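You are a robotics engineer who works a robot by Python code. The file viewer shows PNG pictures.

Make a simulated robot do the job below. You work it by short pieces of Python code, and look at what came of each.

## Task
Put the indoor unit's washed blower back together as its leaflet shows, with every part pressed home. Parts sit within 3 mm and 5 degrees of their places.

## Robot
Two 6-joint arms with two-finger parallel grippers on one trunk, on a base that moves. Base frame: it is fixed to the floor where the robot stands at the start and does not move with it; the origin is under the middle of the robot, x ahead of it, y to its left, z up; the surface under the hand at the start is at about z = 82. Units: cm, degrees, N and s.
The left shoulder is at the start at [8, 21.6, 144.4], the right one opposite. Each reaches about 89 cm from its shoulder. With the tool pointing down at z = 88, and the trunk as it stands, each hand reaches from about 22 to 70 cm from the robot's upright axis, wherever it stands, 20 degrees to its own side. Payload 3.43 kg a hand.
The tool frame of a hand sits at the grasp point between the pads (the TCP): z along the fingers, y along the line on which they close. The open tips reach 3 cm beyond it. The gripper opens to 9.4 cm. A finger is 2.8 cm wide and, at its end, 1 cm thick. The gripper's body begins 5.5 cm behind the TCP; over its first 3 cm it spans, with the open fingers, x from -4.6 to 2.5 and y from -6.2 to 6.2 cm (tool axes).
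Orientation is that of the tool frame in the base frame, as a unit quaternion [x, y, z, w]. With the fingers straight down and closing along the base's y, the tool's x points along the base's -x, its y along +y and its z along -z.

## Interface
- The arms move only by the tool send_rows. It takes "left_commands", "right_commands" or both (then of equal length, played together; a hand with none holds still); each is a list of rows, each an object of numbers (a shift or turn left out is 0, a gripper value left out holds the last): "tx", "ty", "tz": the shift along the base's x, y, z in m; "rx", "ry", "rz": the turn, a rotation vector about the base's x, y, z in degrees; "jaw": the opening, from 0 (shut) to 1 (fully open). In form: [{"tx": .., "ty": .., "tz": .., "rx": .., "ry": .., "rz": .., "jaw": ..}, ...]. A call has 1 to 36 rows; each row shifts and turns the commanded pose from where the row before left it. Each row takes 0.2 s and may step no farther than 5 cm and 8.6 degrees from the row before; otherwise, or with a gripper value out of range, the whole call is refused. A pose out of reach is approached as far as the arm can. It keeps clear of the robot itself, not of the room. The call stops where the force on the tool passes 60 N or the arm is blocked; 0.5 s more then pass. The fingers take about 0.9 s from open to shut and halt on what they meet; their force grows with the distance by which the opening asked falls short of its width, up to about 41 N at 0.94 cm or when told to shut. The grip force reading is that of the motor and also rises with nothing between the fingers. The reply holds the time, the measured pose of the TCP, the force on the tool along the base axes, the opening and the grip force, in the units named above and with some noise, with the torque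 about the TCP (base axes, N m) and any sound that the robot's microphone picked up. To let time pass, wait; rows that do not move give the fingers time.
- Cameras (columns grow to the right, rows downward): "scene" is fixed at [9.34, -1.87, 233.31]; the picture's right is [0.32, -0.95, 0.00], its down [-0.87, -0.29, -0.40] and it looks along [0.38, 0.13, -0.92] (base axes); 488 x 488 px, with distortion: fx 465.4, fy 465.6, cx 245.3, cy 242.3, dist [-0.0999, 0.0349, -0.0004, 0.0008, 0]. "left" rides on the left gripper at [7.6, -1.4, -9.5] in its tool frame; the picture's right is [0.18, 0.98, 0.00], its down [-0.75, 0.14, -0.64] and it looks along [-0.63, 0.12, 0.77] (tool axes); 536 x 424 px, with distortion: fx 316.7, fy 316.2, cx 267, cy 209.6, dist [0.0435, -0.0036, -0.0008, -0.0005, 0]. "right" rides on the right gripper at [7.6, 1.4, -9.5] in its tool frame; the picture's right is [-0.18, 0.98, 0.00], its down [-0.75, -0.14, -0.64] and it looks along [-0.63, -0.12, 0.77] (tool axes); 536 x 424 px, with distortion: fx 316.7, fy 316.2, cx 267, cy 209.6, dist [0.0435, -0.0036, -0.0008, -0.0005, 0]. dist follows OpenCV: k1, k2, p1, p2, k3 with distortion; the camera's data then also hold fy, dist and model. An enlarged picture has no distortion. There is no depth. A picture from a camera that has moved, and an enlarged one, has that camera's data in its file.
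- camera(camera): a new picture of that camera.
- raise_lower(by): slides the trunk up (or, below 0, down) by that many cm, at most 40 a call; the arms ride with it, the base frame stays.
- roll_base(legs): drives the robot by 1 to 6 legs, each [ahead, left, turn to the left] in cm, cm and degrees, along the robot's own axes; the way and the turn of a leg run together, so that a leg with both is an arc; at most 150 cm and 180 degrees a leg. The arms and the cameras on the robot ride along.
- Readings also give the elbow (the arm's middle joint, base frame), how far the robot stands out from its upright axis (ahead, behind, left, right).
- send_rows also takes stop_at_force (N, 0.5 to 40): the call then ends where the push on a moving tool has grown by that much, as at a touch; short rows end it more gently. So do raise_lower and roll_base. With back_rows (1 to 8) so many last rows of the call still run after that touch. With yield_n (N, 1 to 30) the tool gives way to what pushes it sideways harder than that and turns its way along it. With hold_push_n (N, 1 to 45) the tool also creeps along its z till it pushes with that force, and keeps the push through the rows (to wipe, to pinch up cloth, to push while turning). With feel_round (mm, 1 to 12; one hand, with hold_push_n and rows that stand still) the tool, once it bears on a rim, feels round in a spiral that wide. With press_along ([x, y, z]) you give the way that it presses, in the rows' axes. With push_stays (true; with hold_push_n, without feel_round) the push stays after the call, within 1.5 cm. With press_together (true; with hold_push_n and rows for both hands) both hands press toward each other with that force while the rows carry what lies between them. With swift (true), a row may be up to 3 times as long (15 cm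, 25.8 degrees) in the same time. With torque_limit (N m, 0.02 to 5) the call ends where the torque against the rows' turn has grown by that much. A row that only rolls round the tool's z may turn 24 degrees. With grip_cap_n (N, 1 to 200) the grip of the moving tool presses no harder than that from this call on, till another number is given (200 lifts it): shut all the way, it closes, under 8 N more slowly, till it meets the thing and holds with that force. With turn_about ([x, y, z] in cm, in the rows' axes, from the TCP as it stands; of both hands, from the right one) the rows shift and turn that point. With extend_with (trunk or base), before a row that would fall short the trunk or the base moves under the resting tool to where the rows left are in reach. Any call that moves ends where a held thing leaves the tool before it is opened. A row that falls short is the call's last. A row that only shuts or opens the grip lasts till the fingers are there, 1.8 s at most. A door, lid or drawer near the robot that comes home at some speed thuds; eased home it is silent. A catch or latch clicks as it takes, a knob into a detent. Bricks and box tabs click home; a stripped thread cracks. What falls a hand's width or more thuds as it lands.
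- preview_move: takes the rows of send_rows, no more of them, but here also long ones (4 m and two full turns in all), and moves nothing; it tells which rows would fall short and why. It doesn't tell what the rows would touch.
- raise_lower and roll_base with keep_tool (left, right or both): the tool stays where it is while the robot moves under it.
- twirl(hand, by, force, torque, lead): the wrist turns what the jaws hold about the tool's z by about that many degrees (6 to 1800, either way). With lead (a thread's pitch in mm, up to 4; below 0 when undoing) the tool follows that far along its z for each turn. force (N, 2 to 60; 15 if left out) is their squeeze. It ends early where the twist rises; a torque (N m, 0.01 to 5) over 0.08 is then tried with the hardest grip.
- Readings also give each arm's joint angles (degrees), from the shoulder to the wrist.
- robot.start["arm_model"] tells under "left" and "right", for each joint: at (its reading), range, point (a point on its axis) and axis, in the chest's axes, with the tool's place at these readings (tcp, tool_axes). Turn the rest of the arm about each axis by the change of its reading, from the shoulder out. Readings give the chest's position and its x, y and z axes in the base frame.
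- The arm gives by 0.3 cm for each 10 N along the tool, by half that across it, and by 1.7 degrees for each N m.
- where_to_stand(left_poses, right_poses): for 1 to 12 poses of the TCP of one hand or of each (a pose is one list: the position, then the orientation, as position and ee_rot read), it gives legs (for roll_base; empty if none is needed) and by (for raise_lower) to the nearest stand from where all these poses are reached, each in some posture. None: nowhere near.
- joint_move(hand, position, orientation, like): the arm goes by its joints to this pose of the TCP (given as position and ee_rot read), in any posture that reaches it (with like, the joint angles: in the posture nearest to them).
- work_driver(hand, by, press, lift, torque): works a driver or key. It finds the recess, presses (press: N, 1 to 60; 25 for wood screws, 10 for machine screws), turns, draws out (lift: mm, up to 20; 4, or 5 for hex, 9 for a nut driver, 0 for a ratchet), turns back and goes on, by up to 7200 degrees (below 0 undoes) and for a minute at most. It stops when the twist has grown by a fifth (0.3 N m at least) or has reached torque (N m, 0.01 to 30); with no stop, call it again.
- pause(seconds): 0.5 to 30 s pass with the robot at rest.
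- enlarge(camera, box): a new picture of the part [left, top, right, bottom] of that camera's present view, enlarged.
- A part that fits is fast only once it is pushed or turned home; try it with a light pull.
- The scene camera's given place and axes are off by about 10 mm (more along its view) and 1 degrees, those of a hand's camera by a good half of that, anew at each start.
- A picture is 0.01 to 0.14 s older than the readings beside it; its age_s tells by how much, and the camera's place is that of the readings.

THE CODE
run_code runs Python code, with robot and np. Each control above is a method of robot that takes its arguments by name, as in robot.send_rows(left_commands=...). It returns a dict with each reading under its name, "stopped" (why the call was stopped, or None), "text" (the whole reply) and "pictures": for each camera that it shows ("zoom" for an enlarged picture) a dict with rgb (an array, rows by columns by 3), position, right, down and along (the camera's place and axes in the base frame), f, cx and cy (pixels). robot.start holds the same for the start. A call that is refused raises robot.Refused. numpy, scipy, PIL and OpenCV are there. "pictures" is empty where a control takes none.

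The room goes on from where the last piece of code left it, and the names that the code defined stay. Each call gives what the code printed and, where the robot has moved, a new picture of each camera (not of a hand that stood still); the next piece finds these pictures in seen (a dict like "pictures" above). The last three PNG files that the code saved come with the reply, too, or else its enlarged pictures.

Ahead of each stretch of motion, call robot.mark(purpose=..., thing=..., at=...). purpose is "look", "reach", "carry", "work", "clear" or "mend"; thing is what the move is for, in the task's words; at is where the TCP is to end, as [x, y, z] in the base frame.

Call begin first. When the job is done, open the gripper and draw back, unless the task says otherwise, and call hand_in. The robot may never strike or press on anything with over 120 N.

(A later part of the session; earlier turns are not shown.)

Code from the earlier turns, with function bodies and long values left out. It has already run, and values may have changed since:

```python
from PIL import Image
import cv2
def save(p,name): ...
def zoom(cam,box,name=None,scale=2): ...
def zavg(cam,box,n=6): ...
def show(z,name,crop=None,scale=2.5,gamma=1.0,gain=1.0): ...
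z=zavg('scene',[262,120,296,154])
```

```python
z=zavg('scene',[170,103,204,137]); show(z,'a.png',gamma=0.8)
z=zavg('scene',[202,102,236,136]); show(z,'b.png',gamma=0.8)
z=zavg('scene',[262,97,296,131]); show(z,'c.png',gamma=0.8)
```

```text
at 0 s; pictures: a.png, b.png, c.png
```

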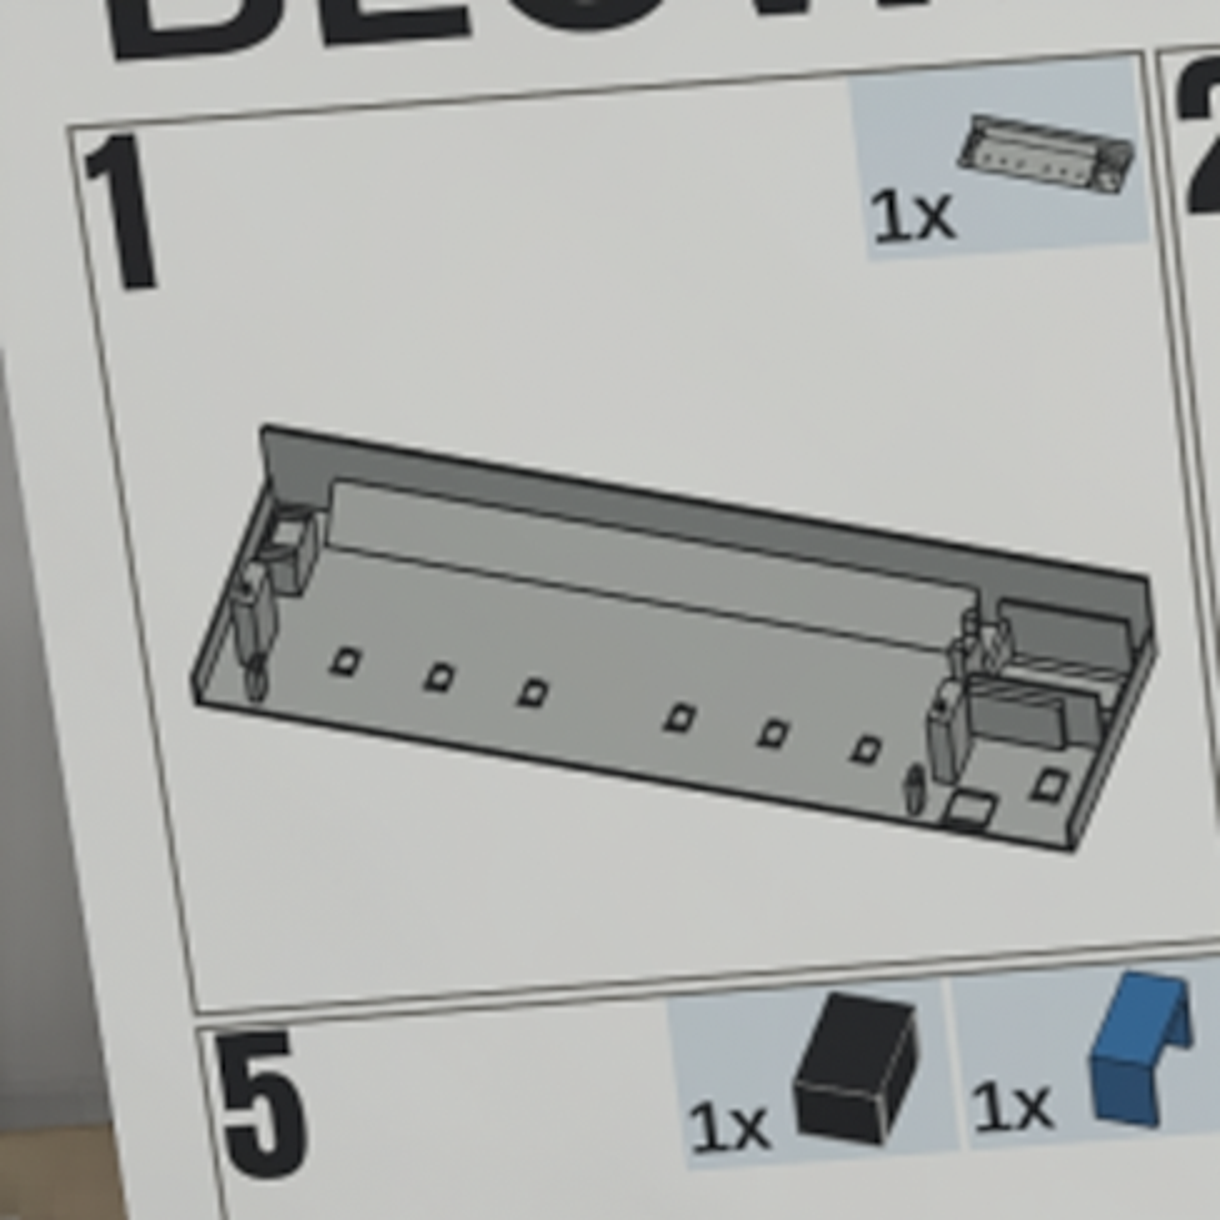

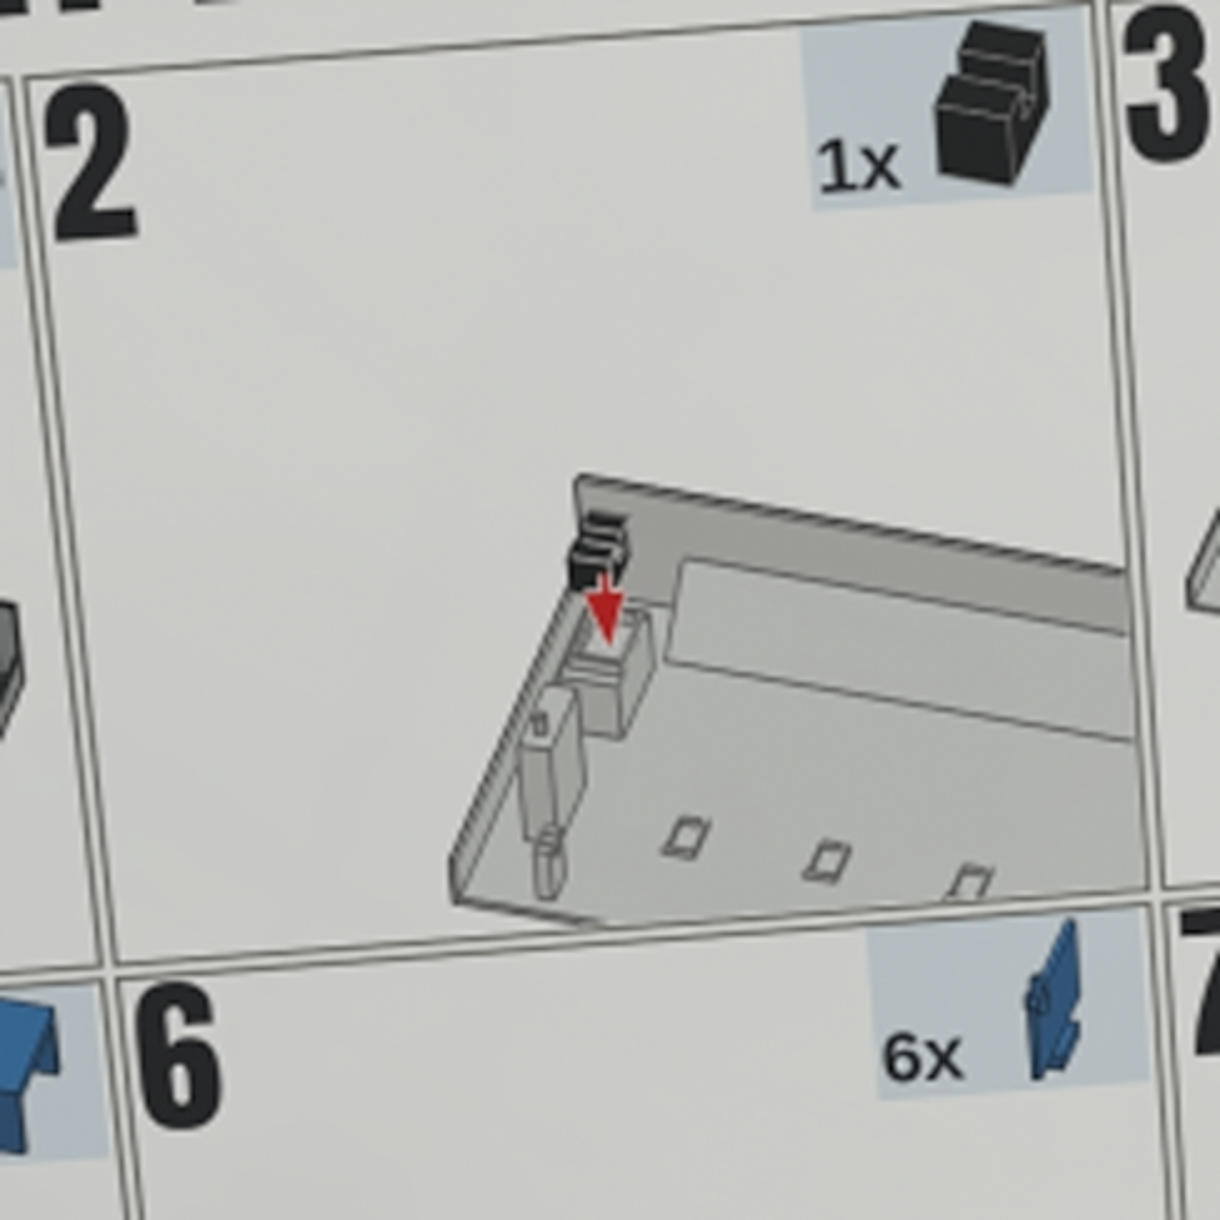

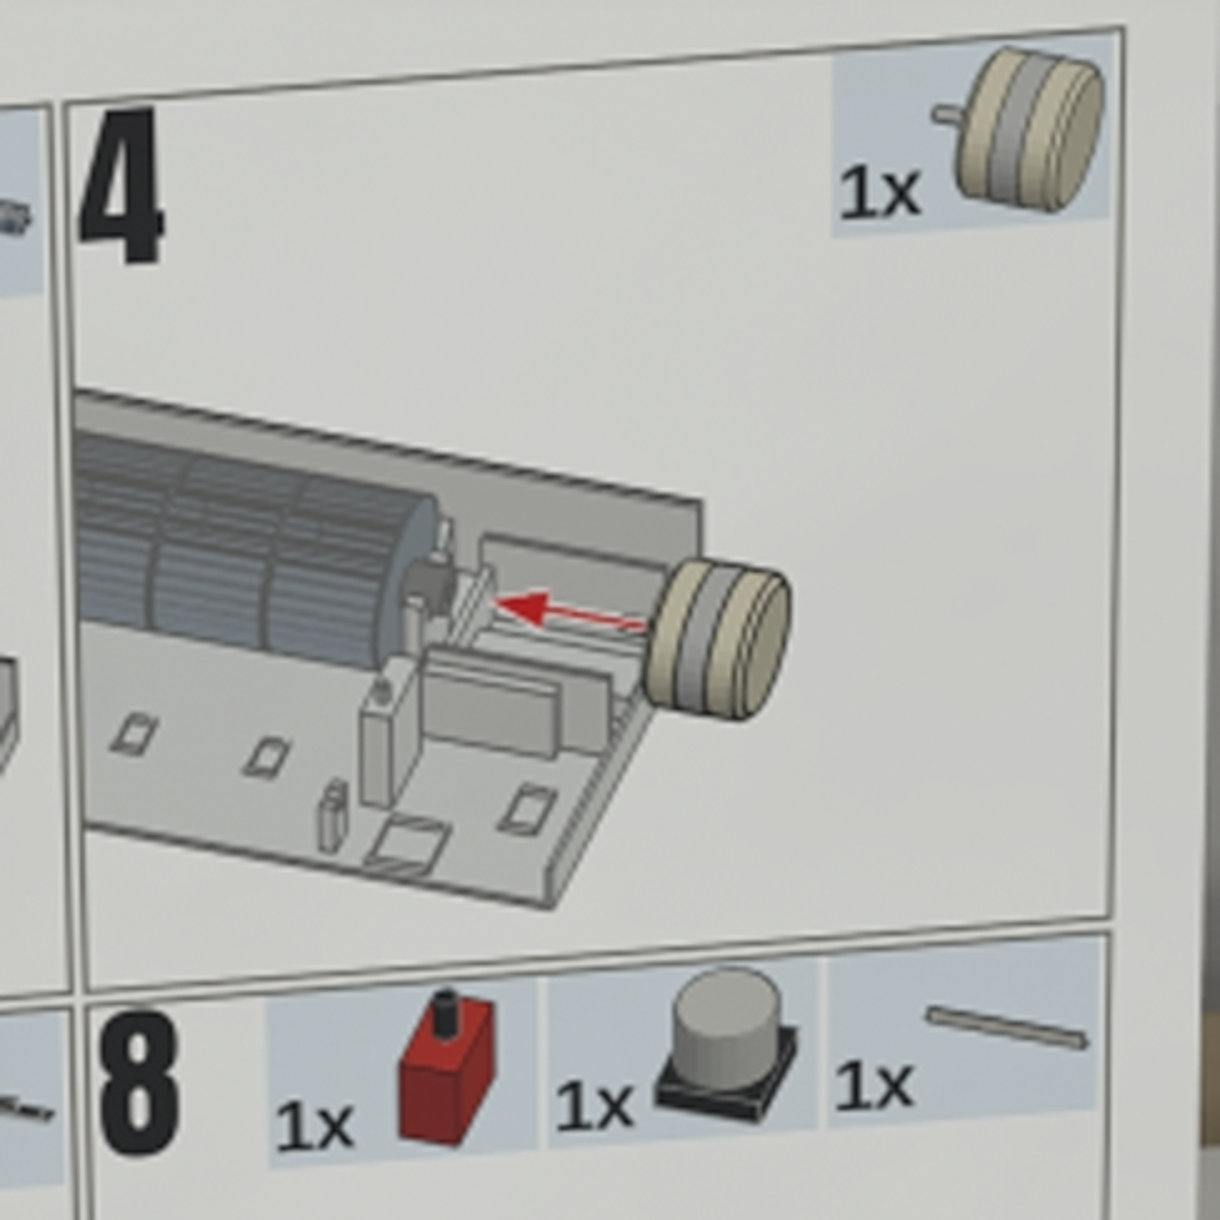

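```python
z=zavg('scene',[173,125,207,159]); show(z,'a.png',gamma=0.8)
z=zavg('scene',[203,124,237,158]); show(z,'b.png',gamma=0.8)
z=zavg('scene',[233,122,267,156]); show(z,'c.png',gamma=0.8)
```

```text
at 0 s; pictures: a.png, b.png, c.png
```

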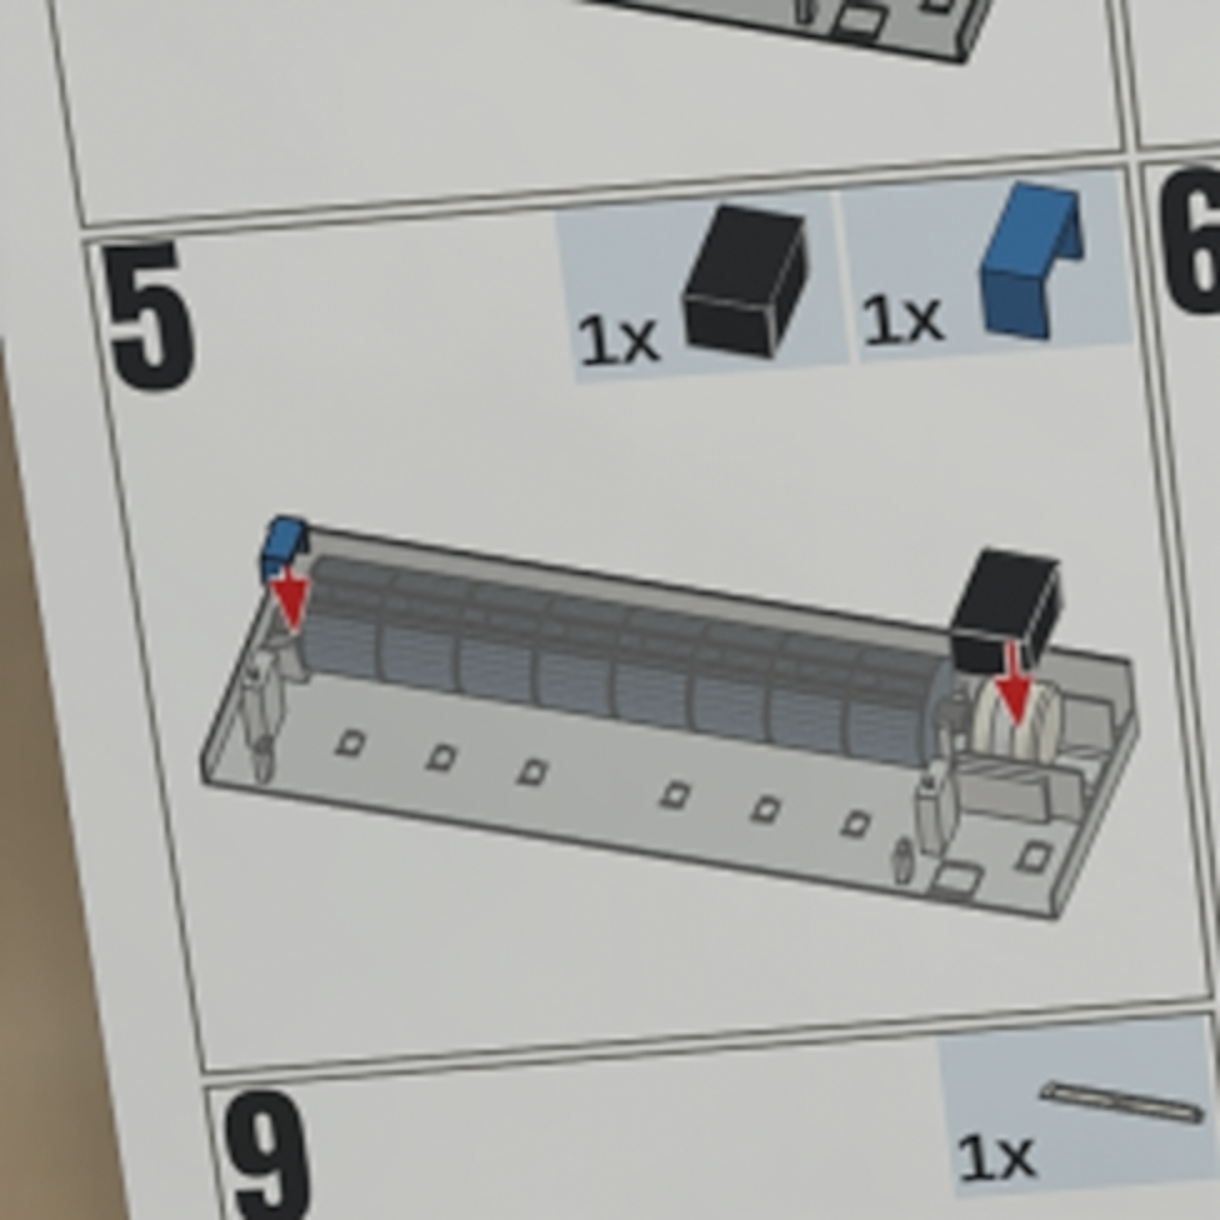

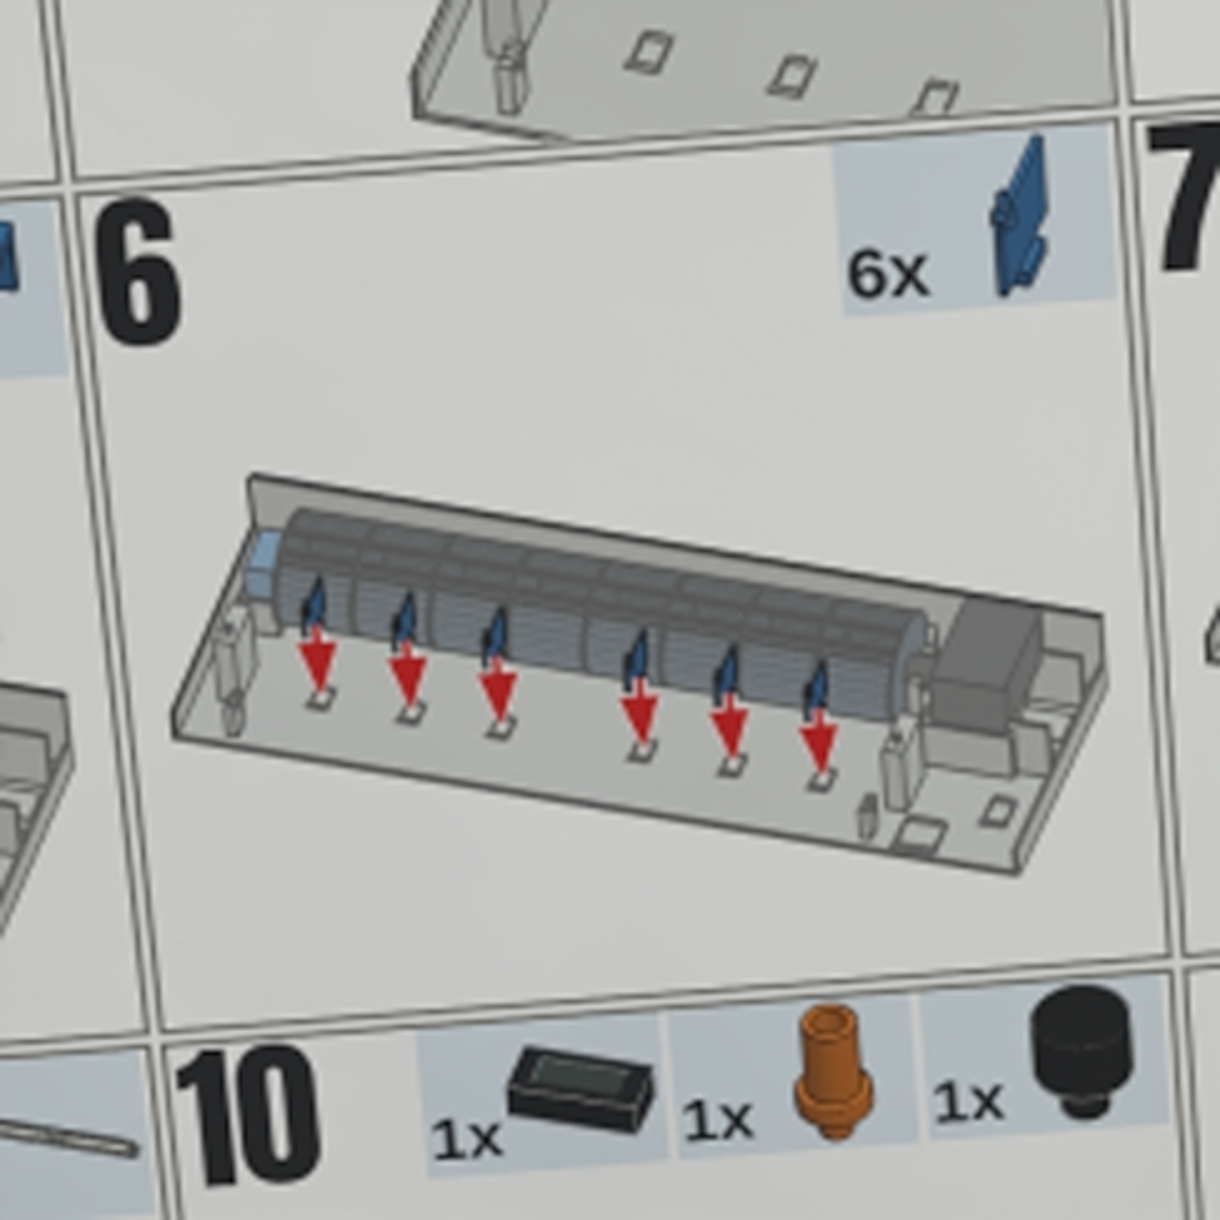

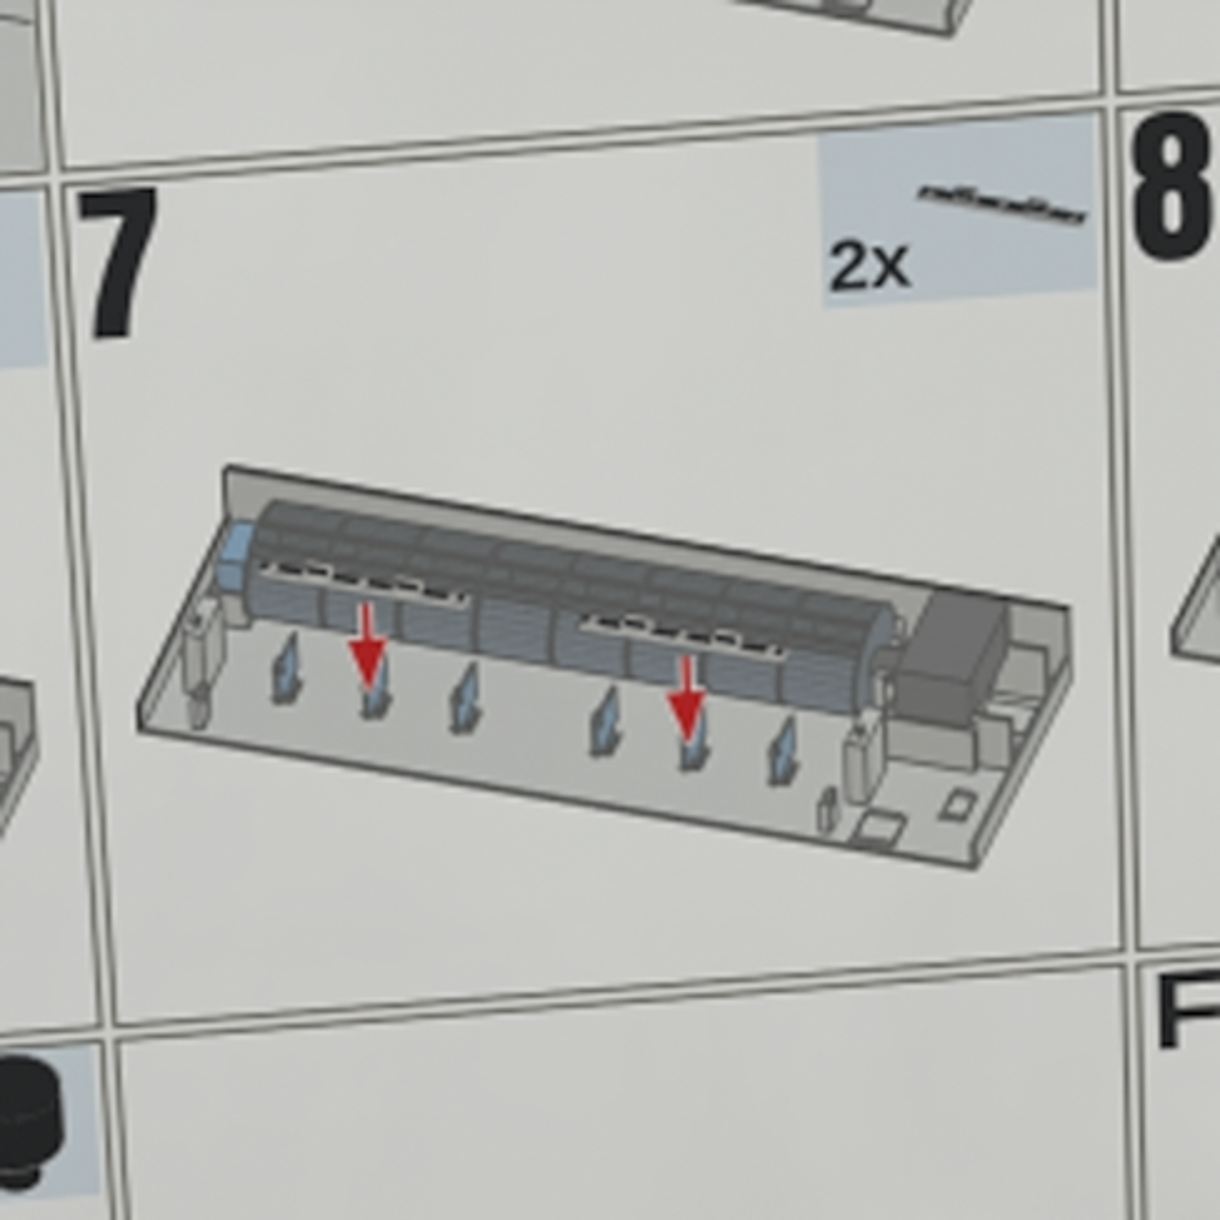

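```python
z=zavg('scene',[232,99,266,133]); show(z,'a.png',gamma=0.8)
z=zavg('scene',[176,148,210,182]); show(z,'b.png',gamma=0.8)
z=zavg('scene',[205,146,239,180]); show(z,'c.png',gamma=0.8)
```

```text
at 0 s; pictures: a.png, b.png, c.png
```

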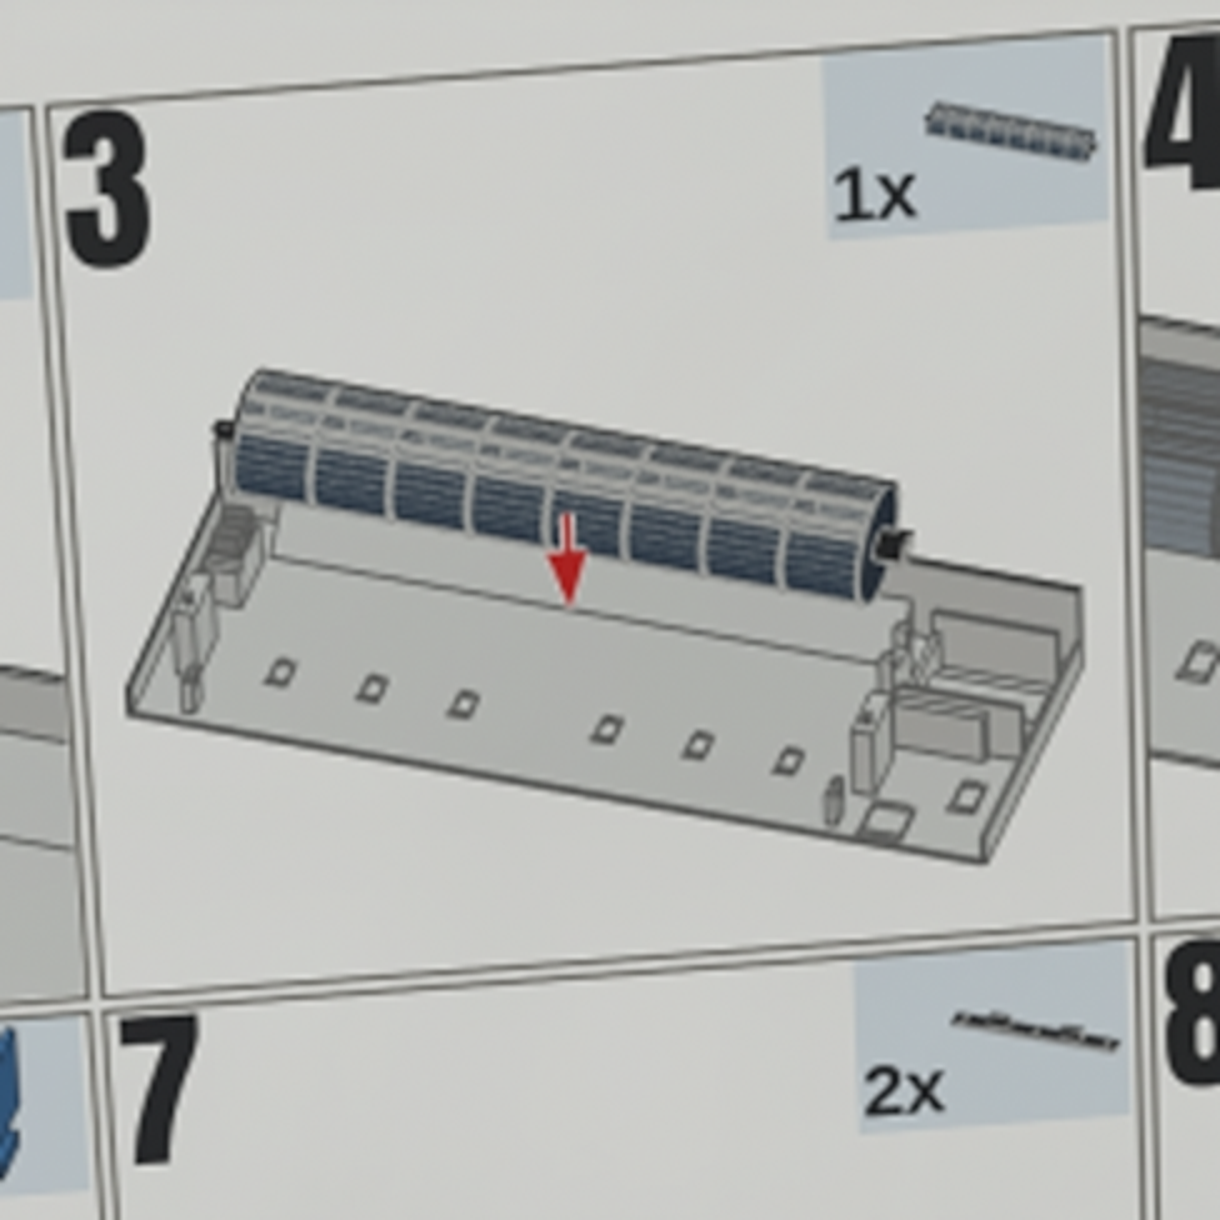

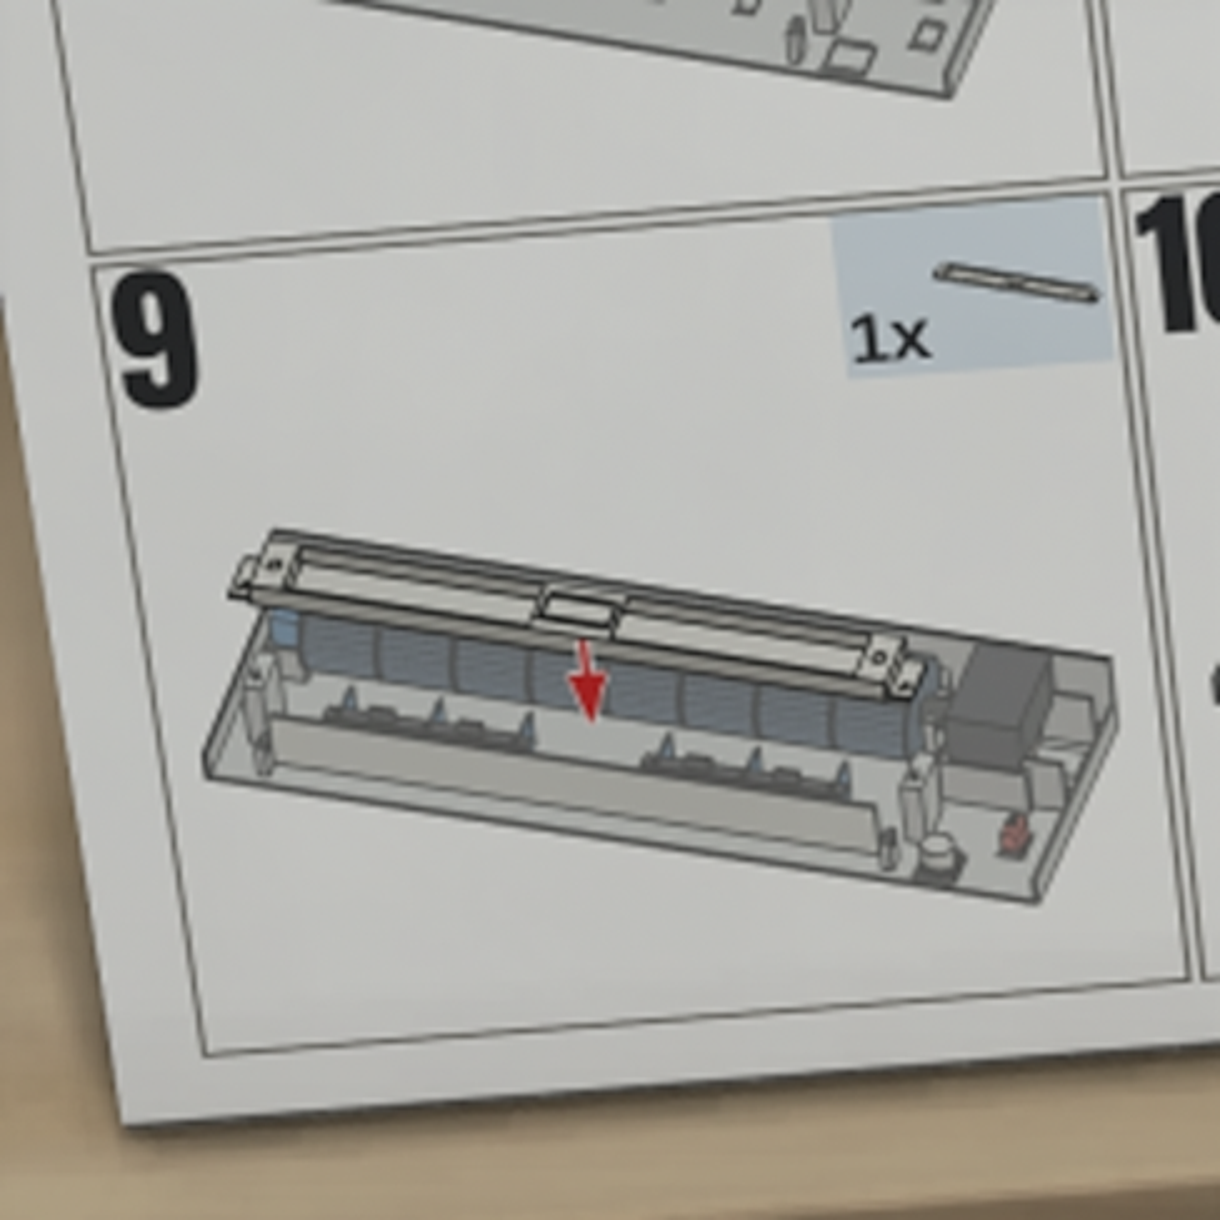

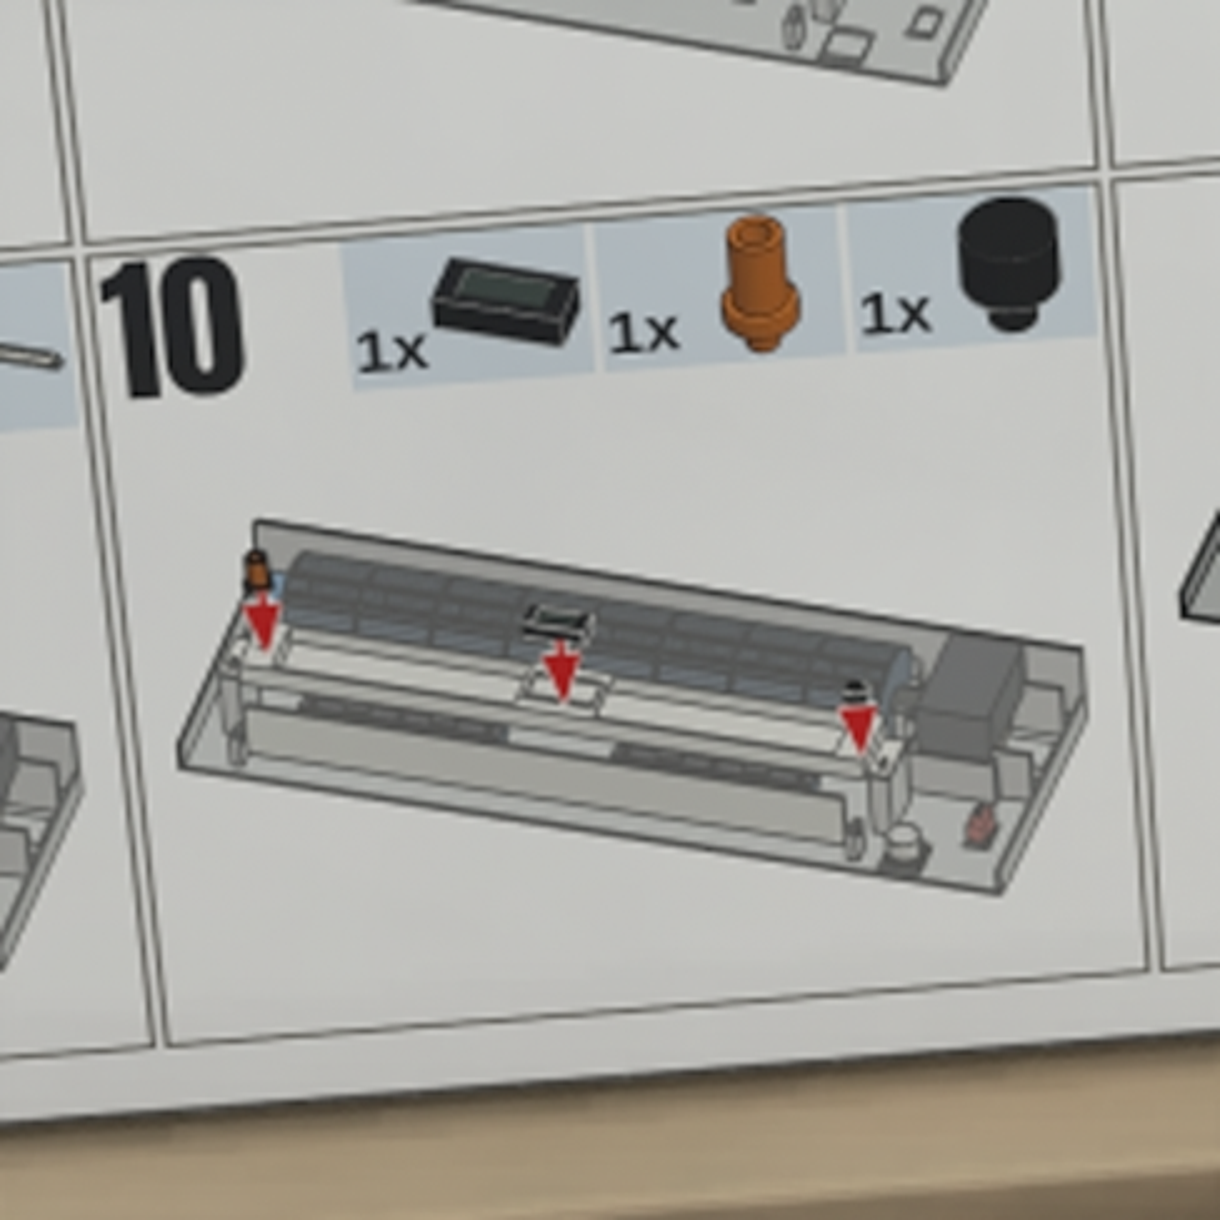

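```python
import time
t=time.time(); r=robot.enlarge(camera='right',box=[100,0,368,212]); print(time.time()-t)
print(r.keys()); print(r['text']); z=r['pictures']['zoom']; print({k:(v if k!='rgb' else v.shape) for k,v in z.items()})
show(z,'a.png',scale=2)
t=time.time(); r=robot.enlarge(camera='left',box=[200,0,468,212]); print(time.time()-t)
z=r['pictures']['zoom']; print({k:(v if k!='rgb' else v.shape) for k,v in z.items()})
show(z,'b.png',scale=2)
t=time.time(); r=robot.camera(camera='left'); print(time.time()-t)
print(r.keys()); print(r['text']); z=r['pictures']['left']; print({k:(v if k!='rgb' else v.shape) for k,v in z.items()})
```

```text
0.8915491104125977
dict_keys(['stopped', 'text', '2.02 times; it has an f, cx and cy of its own', 'pictures'])
2.02 times; it has an f, cx and cy of its own
{'position': array([ 53.26,  -4.31, 115.32]), 'right': array([ 0.1847,  0.9828, -0.0019]), 'down': array([ 0.7546, -0.1405,  0.641 ]), 'along': array([ 0.6297, -0.1198, -0.7676]), 'f': 639.1, 'cx': 332.8, 'cy': 415.7, 'age_s': 0.103, 'rgb': (421, 536, 3)}
0.6718742847442627
{'position': array([ 40.05,  39.96, 109.46]), 'right': array([-1.852e-01,  9.827e-01,  4.000e-04]), 'down': array([0.7536, 0.1417, 0.6418]), 'along': array([ 0.6306,  0.1191, -0.7668]), 'f': 640.6, 'cx': 135.3, 'cy': 416.0, 'age_s': 0.094, 'rgb': (421, 536, 3)}
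0.7360177040100098
dict_keys(['stopped', 'text', 'taken', 'pictures'])
taken
{'position': array([ 40.05,  39.96, 109.46]), 'right': array([-1.852e-01,  9.827e-01,  4.000e-04]), 'down': array([0.7536, 0.1417, 0.6418]), 'along': array([ 0.6306,  0.1191, -0.7668]), 'f': 316.7, 'cx': 267.0, 'cy': 209.6, 'fy': 316.2, 'dist': array([ 0.0435, -0.0036, -0.0008, -0.0005,  0.    ]), 'model': 'radial', 'age_s': 0.094, 'rgb': (424, 536, 3)}
at 0 s; pictures: a.png, b.png
```

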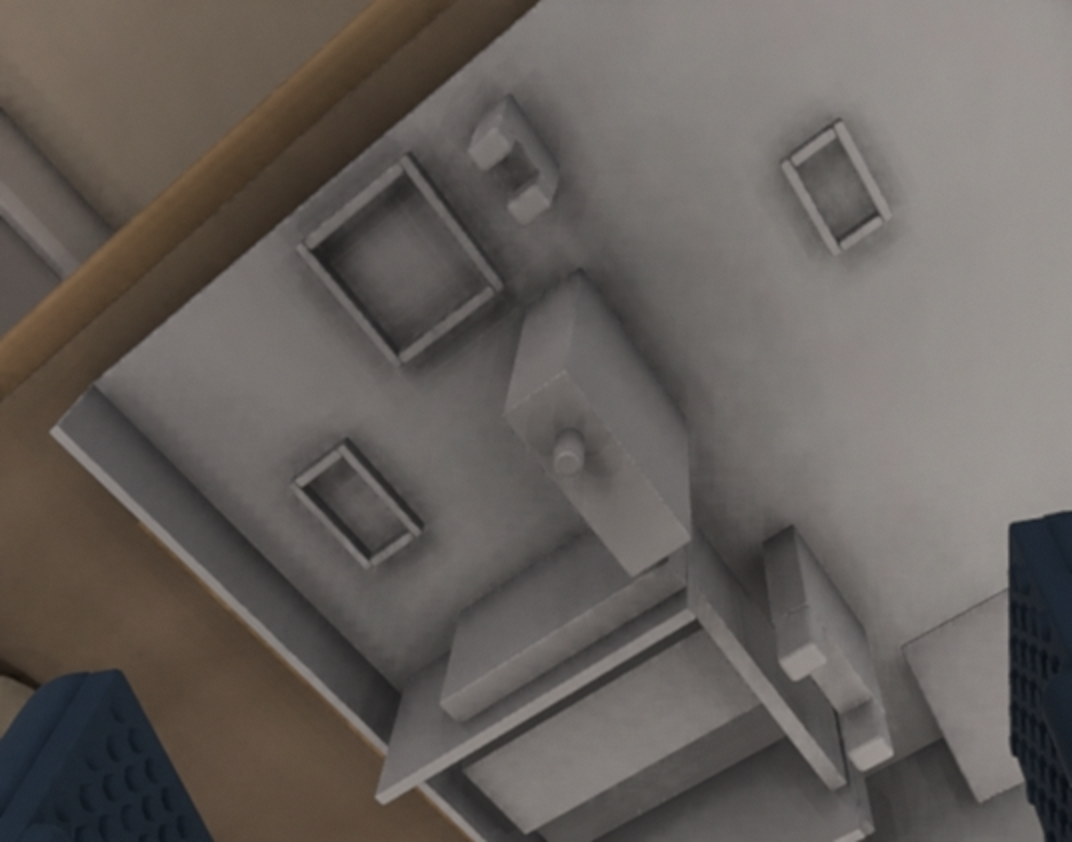

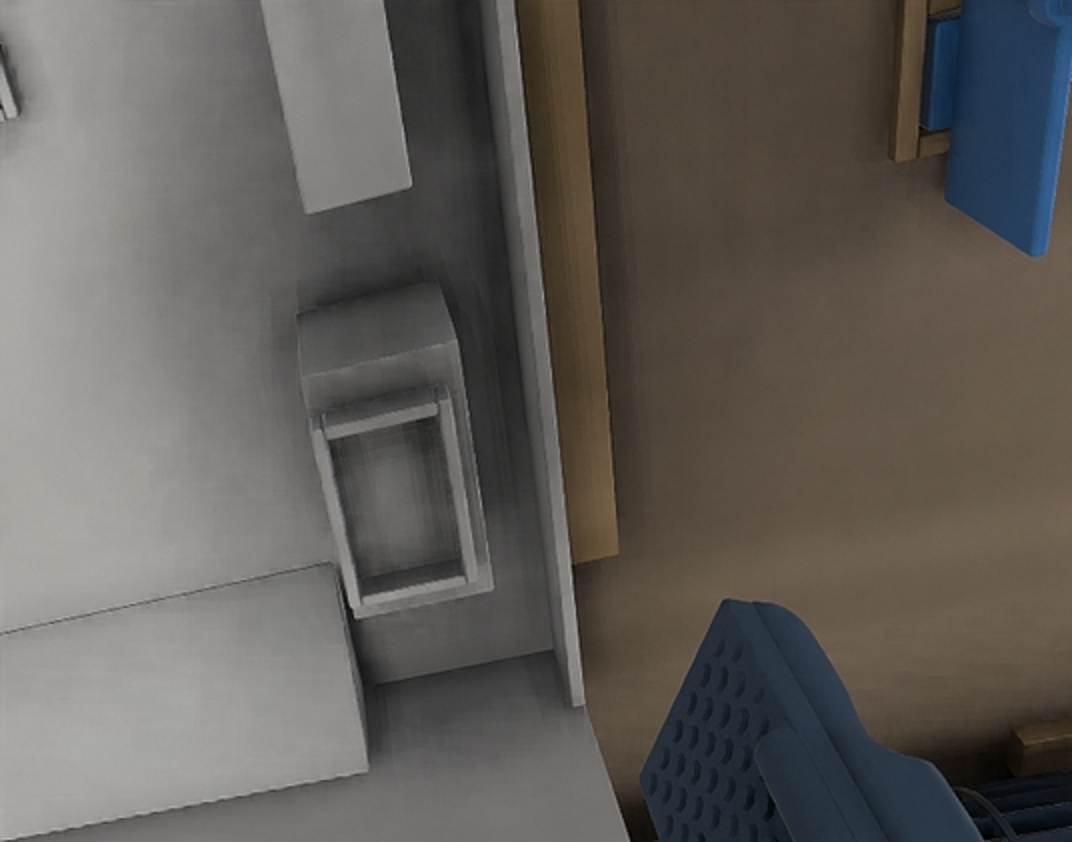

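```python
import os,pickle
from scipy.spatial.transform import Rotation as Rot
from scipy.optimize import least_squares
np.set_printoptions(precision=3,suppress=True,linewidth=160)
print(os.getcwd(), os.cpu_count())
BASEK={'scene':(465.4,245.3,242.3,488,488),'left':(316.7,267,209.6,536,424),'right':(316.7,267,209.6,536,424)}
def mosaic(cam,mag=3,region=None,ov=0.12):
    """undistorted picture at mag times, from enlarged tiles"""
    f0,cx0,cy0,W,H=BASEK[cam]
    if region is None: region=[0,0,W,H]
    tw,th=W/mag,H/mag
    rw,rh=region[2]-region[0],region[3]-region[1]
    nx=max(1,int(np.ceil((rw-tw)/(tw*(1-ov))))+1); ny=max(1,int(np.ceil((rh-th)/(th*(1-ov))))+1)
    xs=np.linspace(region[0],region[2]-tw,nx) if nx>1 else [np.clip((region[0]+region[2]-tw)/2,0,W-tw)]
    ys=np.linspace(region[1],region[3]-th,ny) if ny>1 else [np.clip((region[1]+region[3]-th)/2,0,H-th)]
    F=f0*mag; pad=int(20*mag)
    CX,CY=cx0*mag+pad,cy0*mag+pad; WW,HH=int(W*mag+2*pad),int(H*mag+2*pad)
    acc=np.zeros((HH,WW,3),np.float32); wt=np.zeros((HH,WW),np.float32)
    for y in ys:
        for x in xs:
            z=robot.enlarge(camera=cam,box=[float(x),float(y),float(x+tw),float(y+th)])['pictures']['zoom']
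            a=np.asarray(z['rgb']).astype(np.float32); s=F/z['f']
            M=np.array([[s,0,CX-s*z['cx']],[0,s,CY-s*z['cy']]])
            h,w=a.shape[:2]
            wy=np.minimum(np.arange(h),np.arange(h)[::-1]).clip(0,25); wx=np.minimum(np.arange(w),np.arange(w)[::-1]).clip(0,25)
            ww=(np.outer(np.maximum(wy-2,0),np.maximum(wx-2,0))).astype(np.float32)
            wa=cv2.warpAffine(a,M,(WW,HH),flags=cv2.INTER_CUBIC,borderMode=cv2.BORDER_REPLICATE); wm=cv2.warpAffine(ww,M,(WW,HH),flags=cv2.INTER_LINEAR)
            acc+=wa*wm[...,None]; wt+=wm
    img=np.clip(acc/np.maximum(wt,1e-6)[...,None]+0.5,0,255).astype(np.uint8)
    R=np.array([z['right'],z['down'],z['along']]).T
    U,_,Vt=np.linalg.svd(R); R=U@Vt
    return dict(cam=cam,rgb=img,f=F,cx=CX,cy=CY,R0=R,p0=np.array(z['position'],float),mag=mag)
V={}
t=time.time()
V['s0']=mosaic('scene',6,[40,165,450,345]); print(time.time()-t)
V['l0']=mosaic('left',3); V['r0']=mosaic('right',3); print(time.time()-t)
Image.fromarray(V['l0']['rgb']).save('a.png'); Image.fromarray(V['r0']['rgb']).save('b.png')
```

```text
/workdir/runs/start0 2
39.5860230922699
66.84839987754822
at 0 s; pictures: a.png, b.png
```

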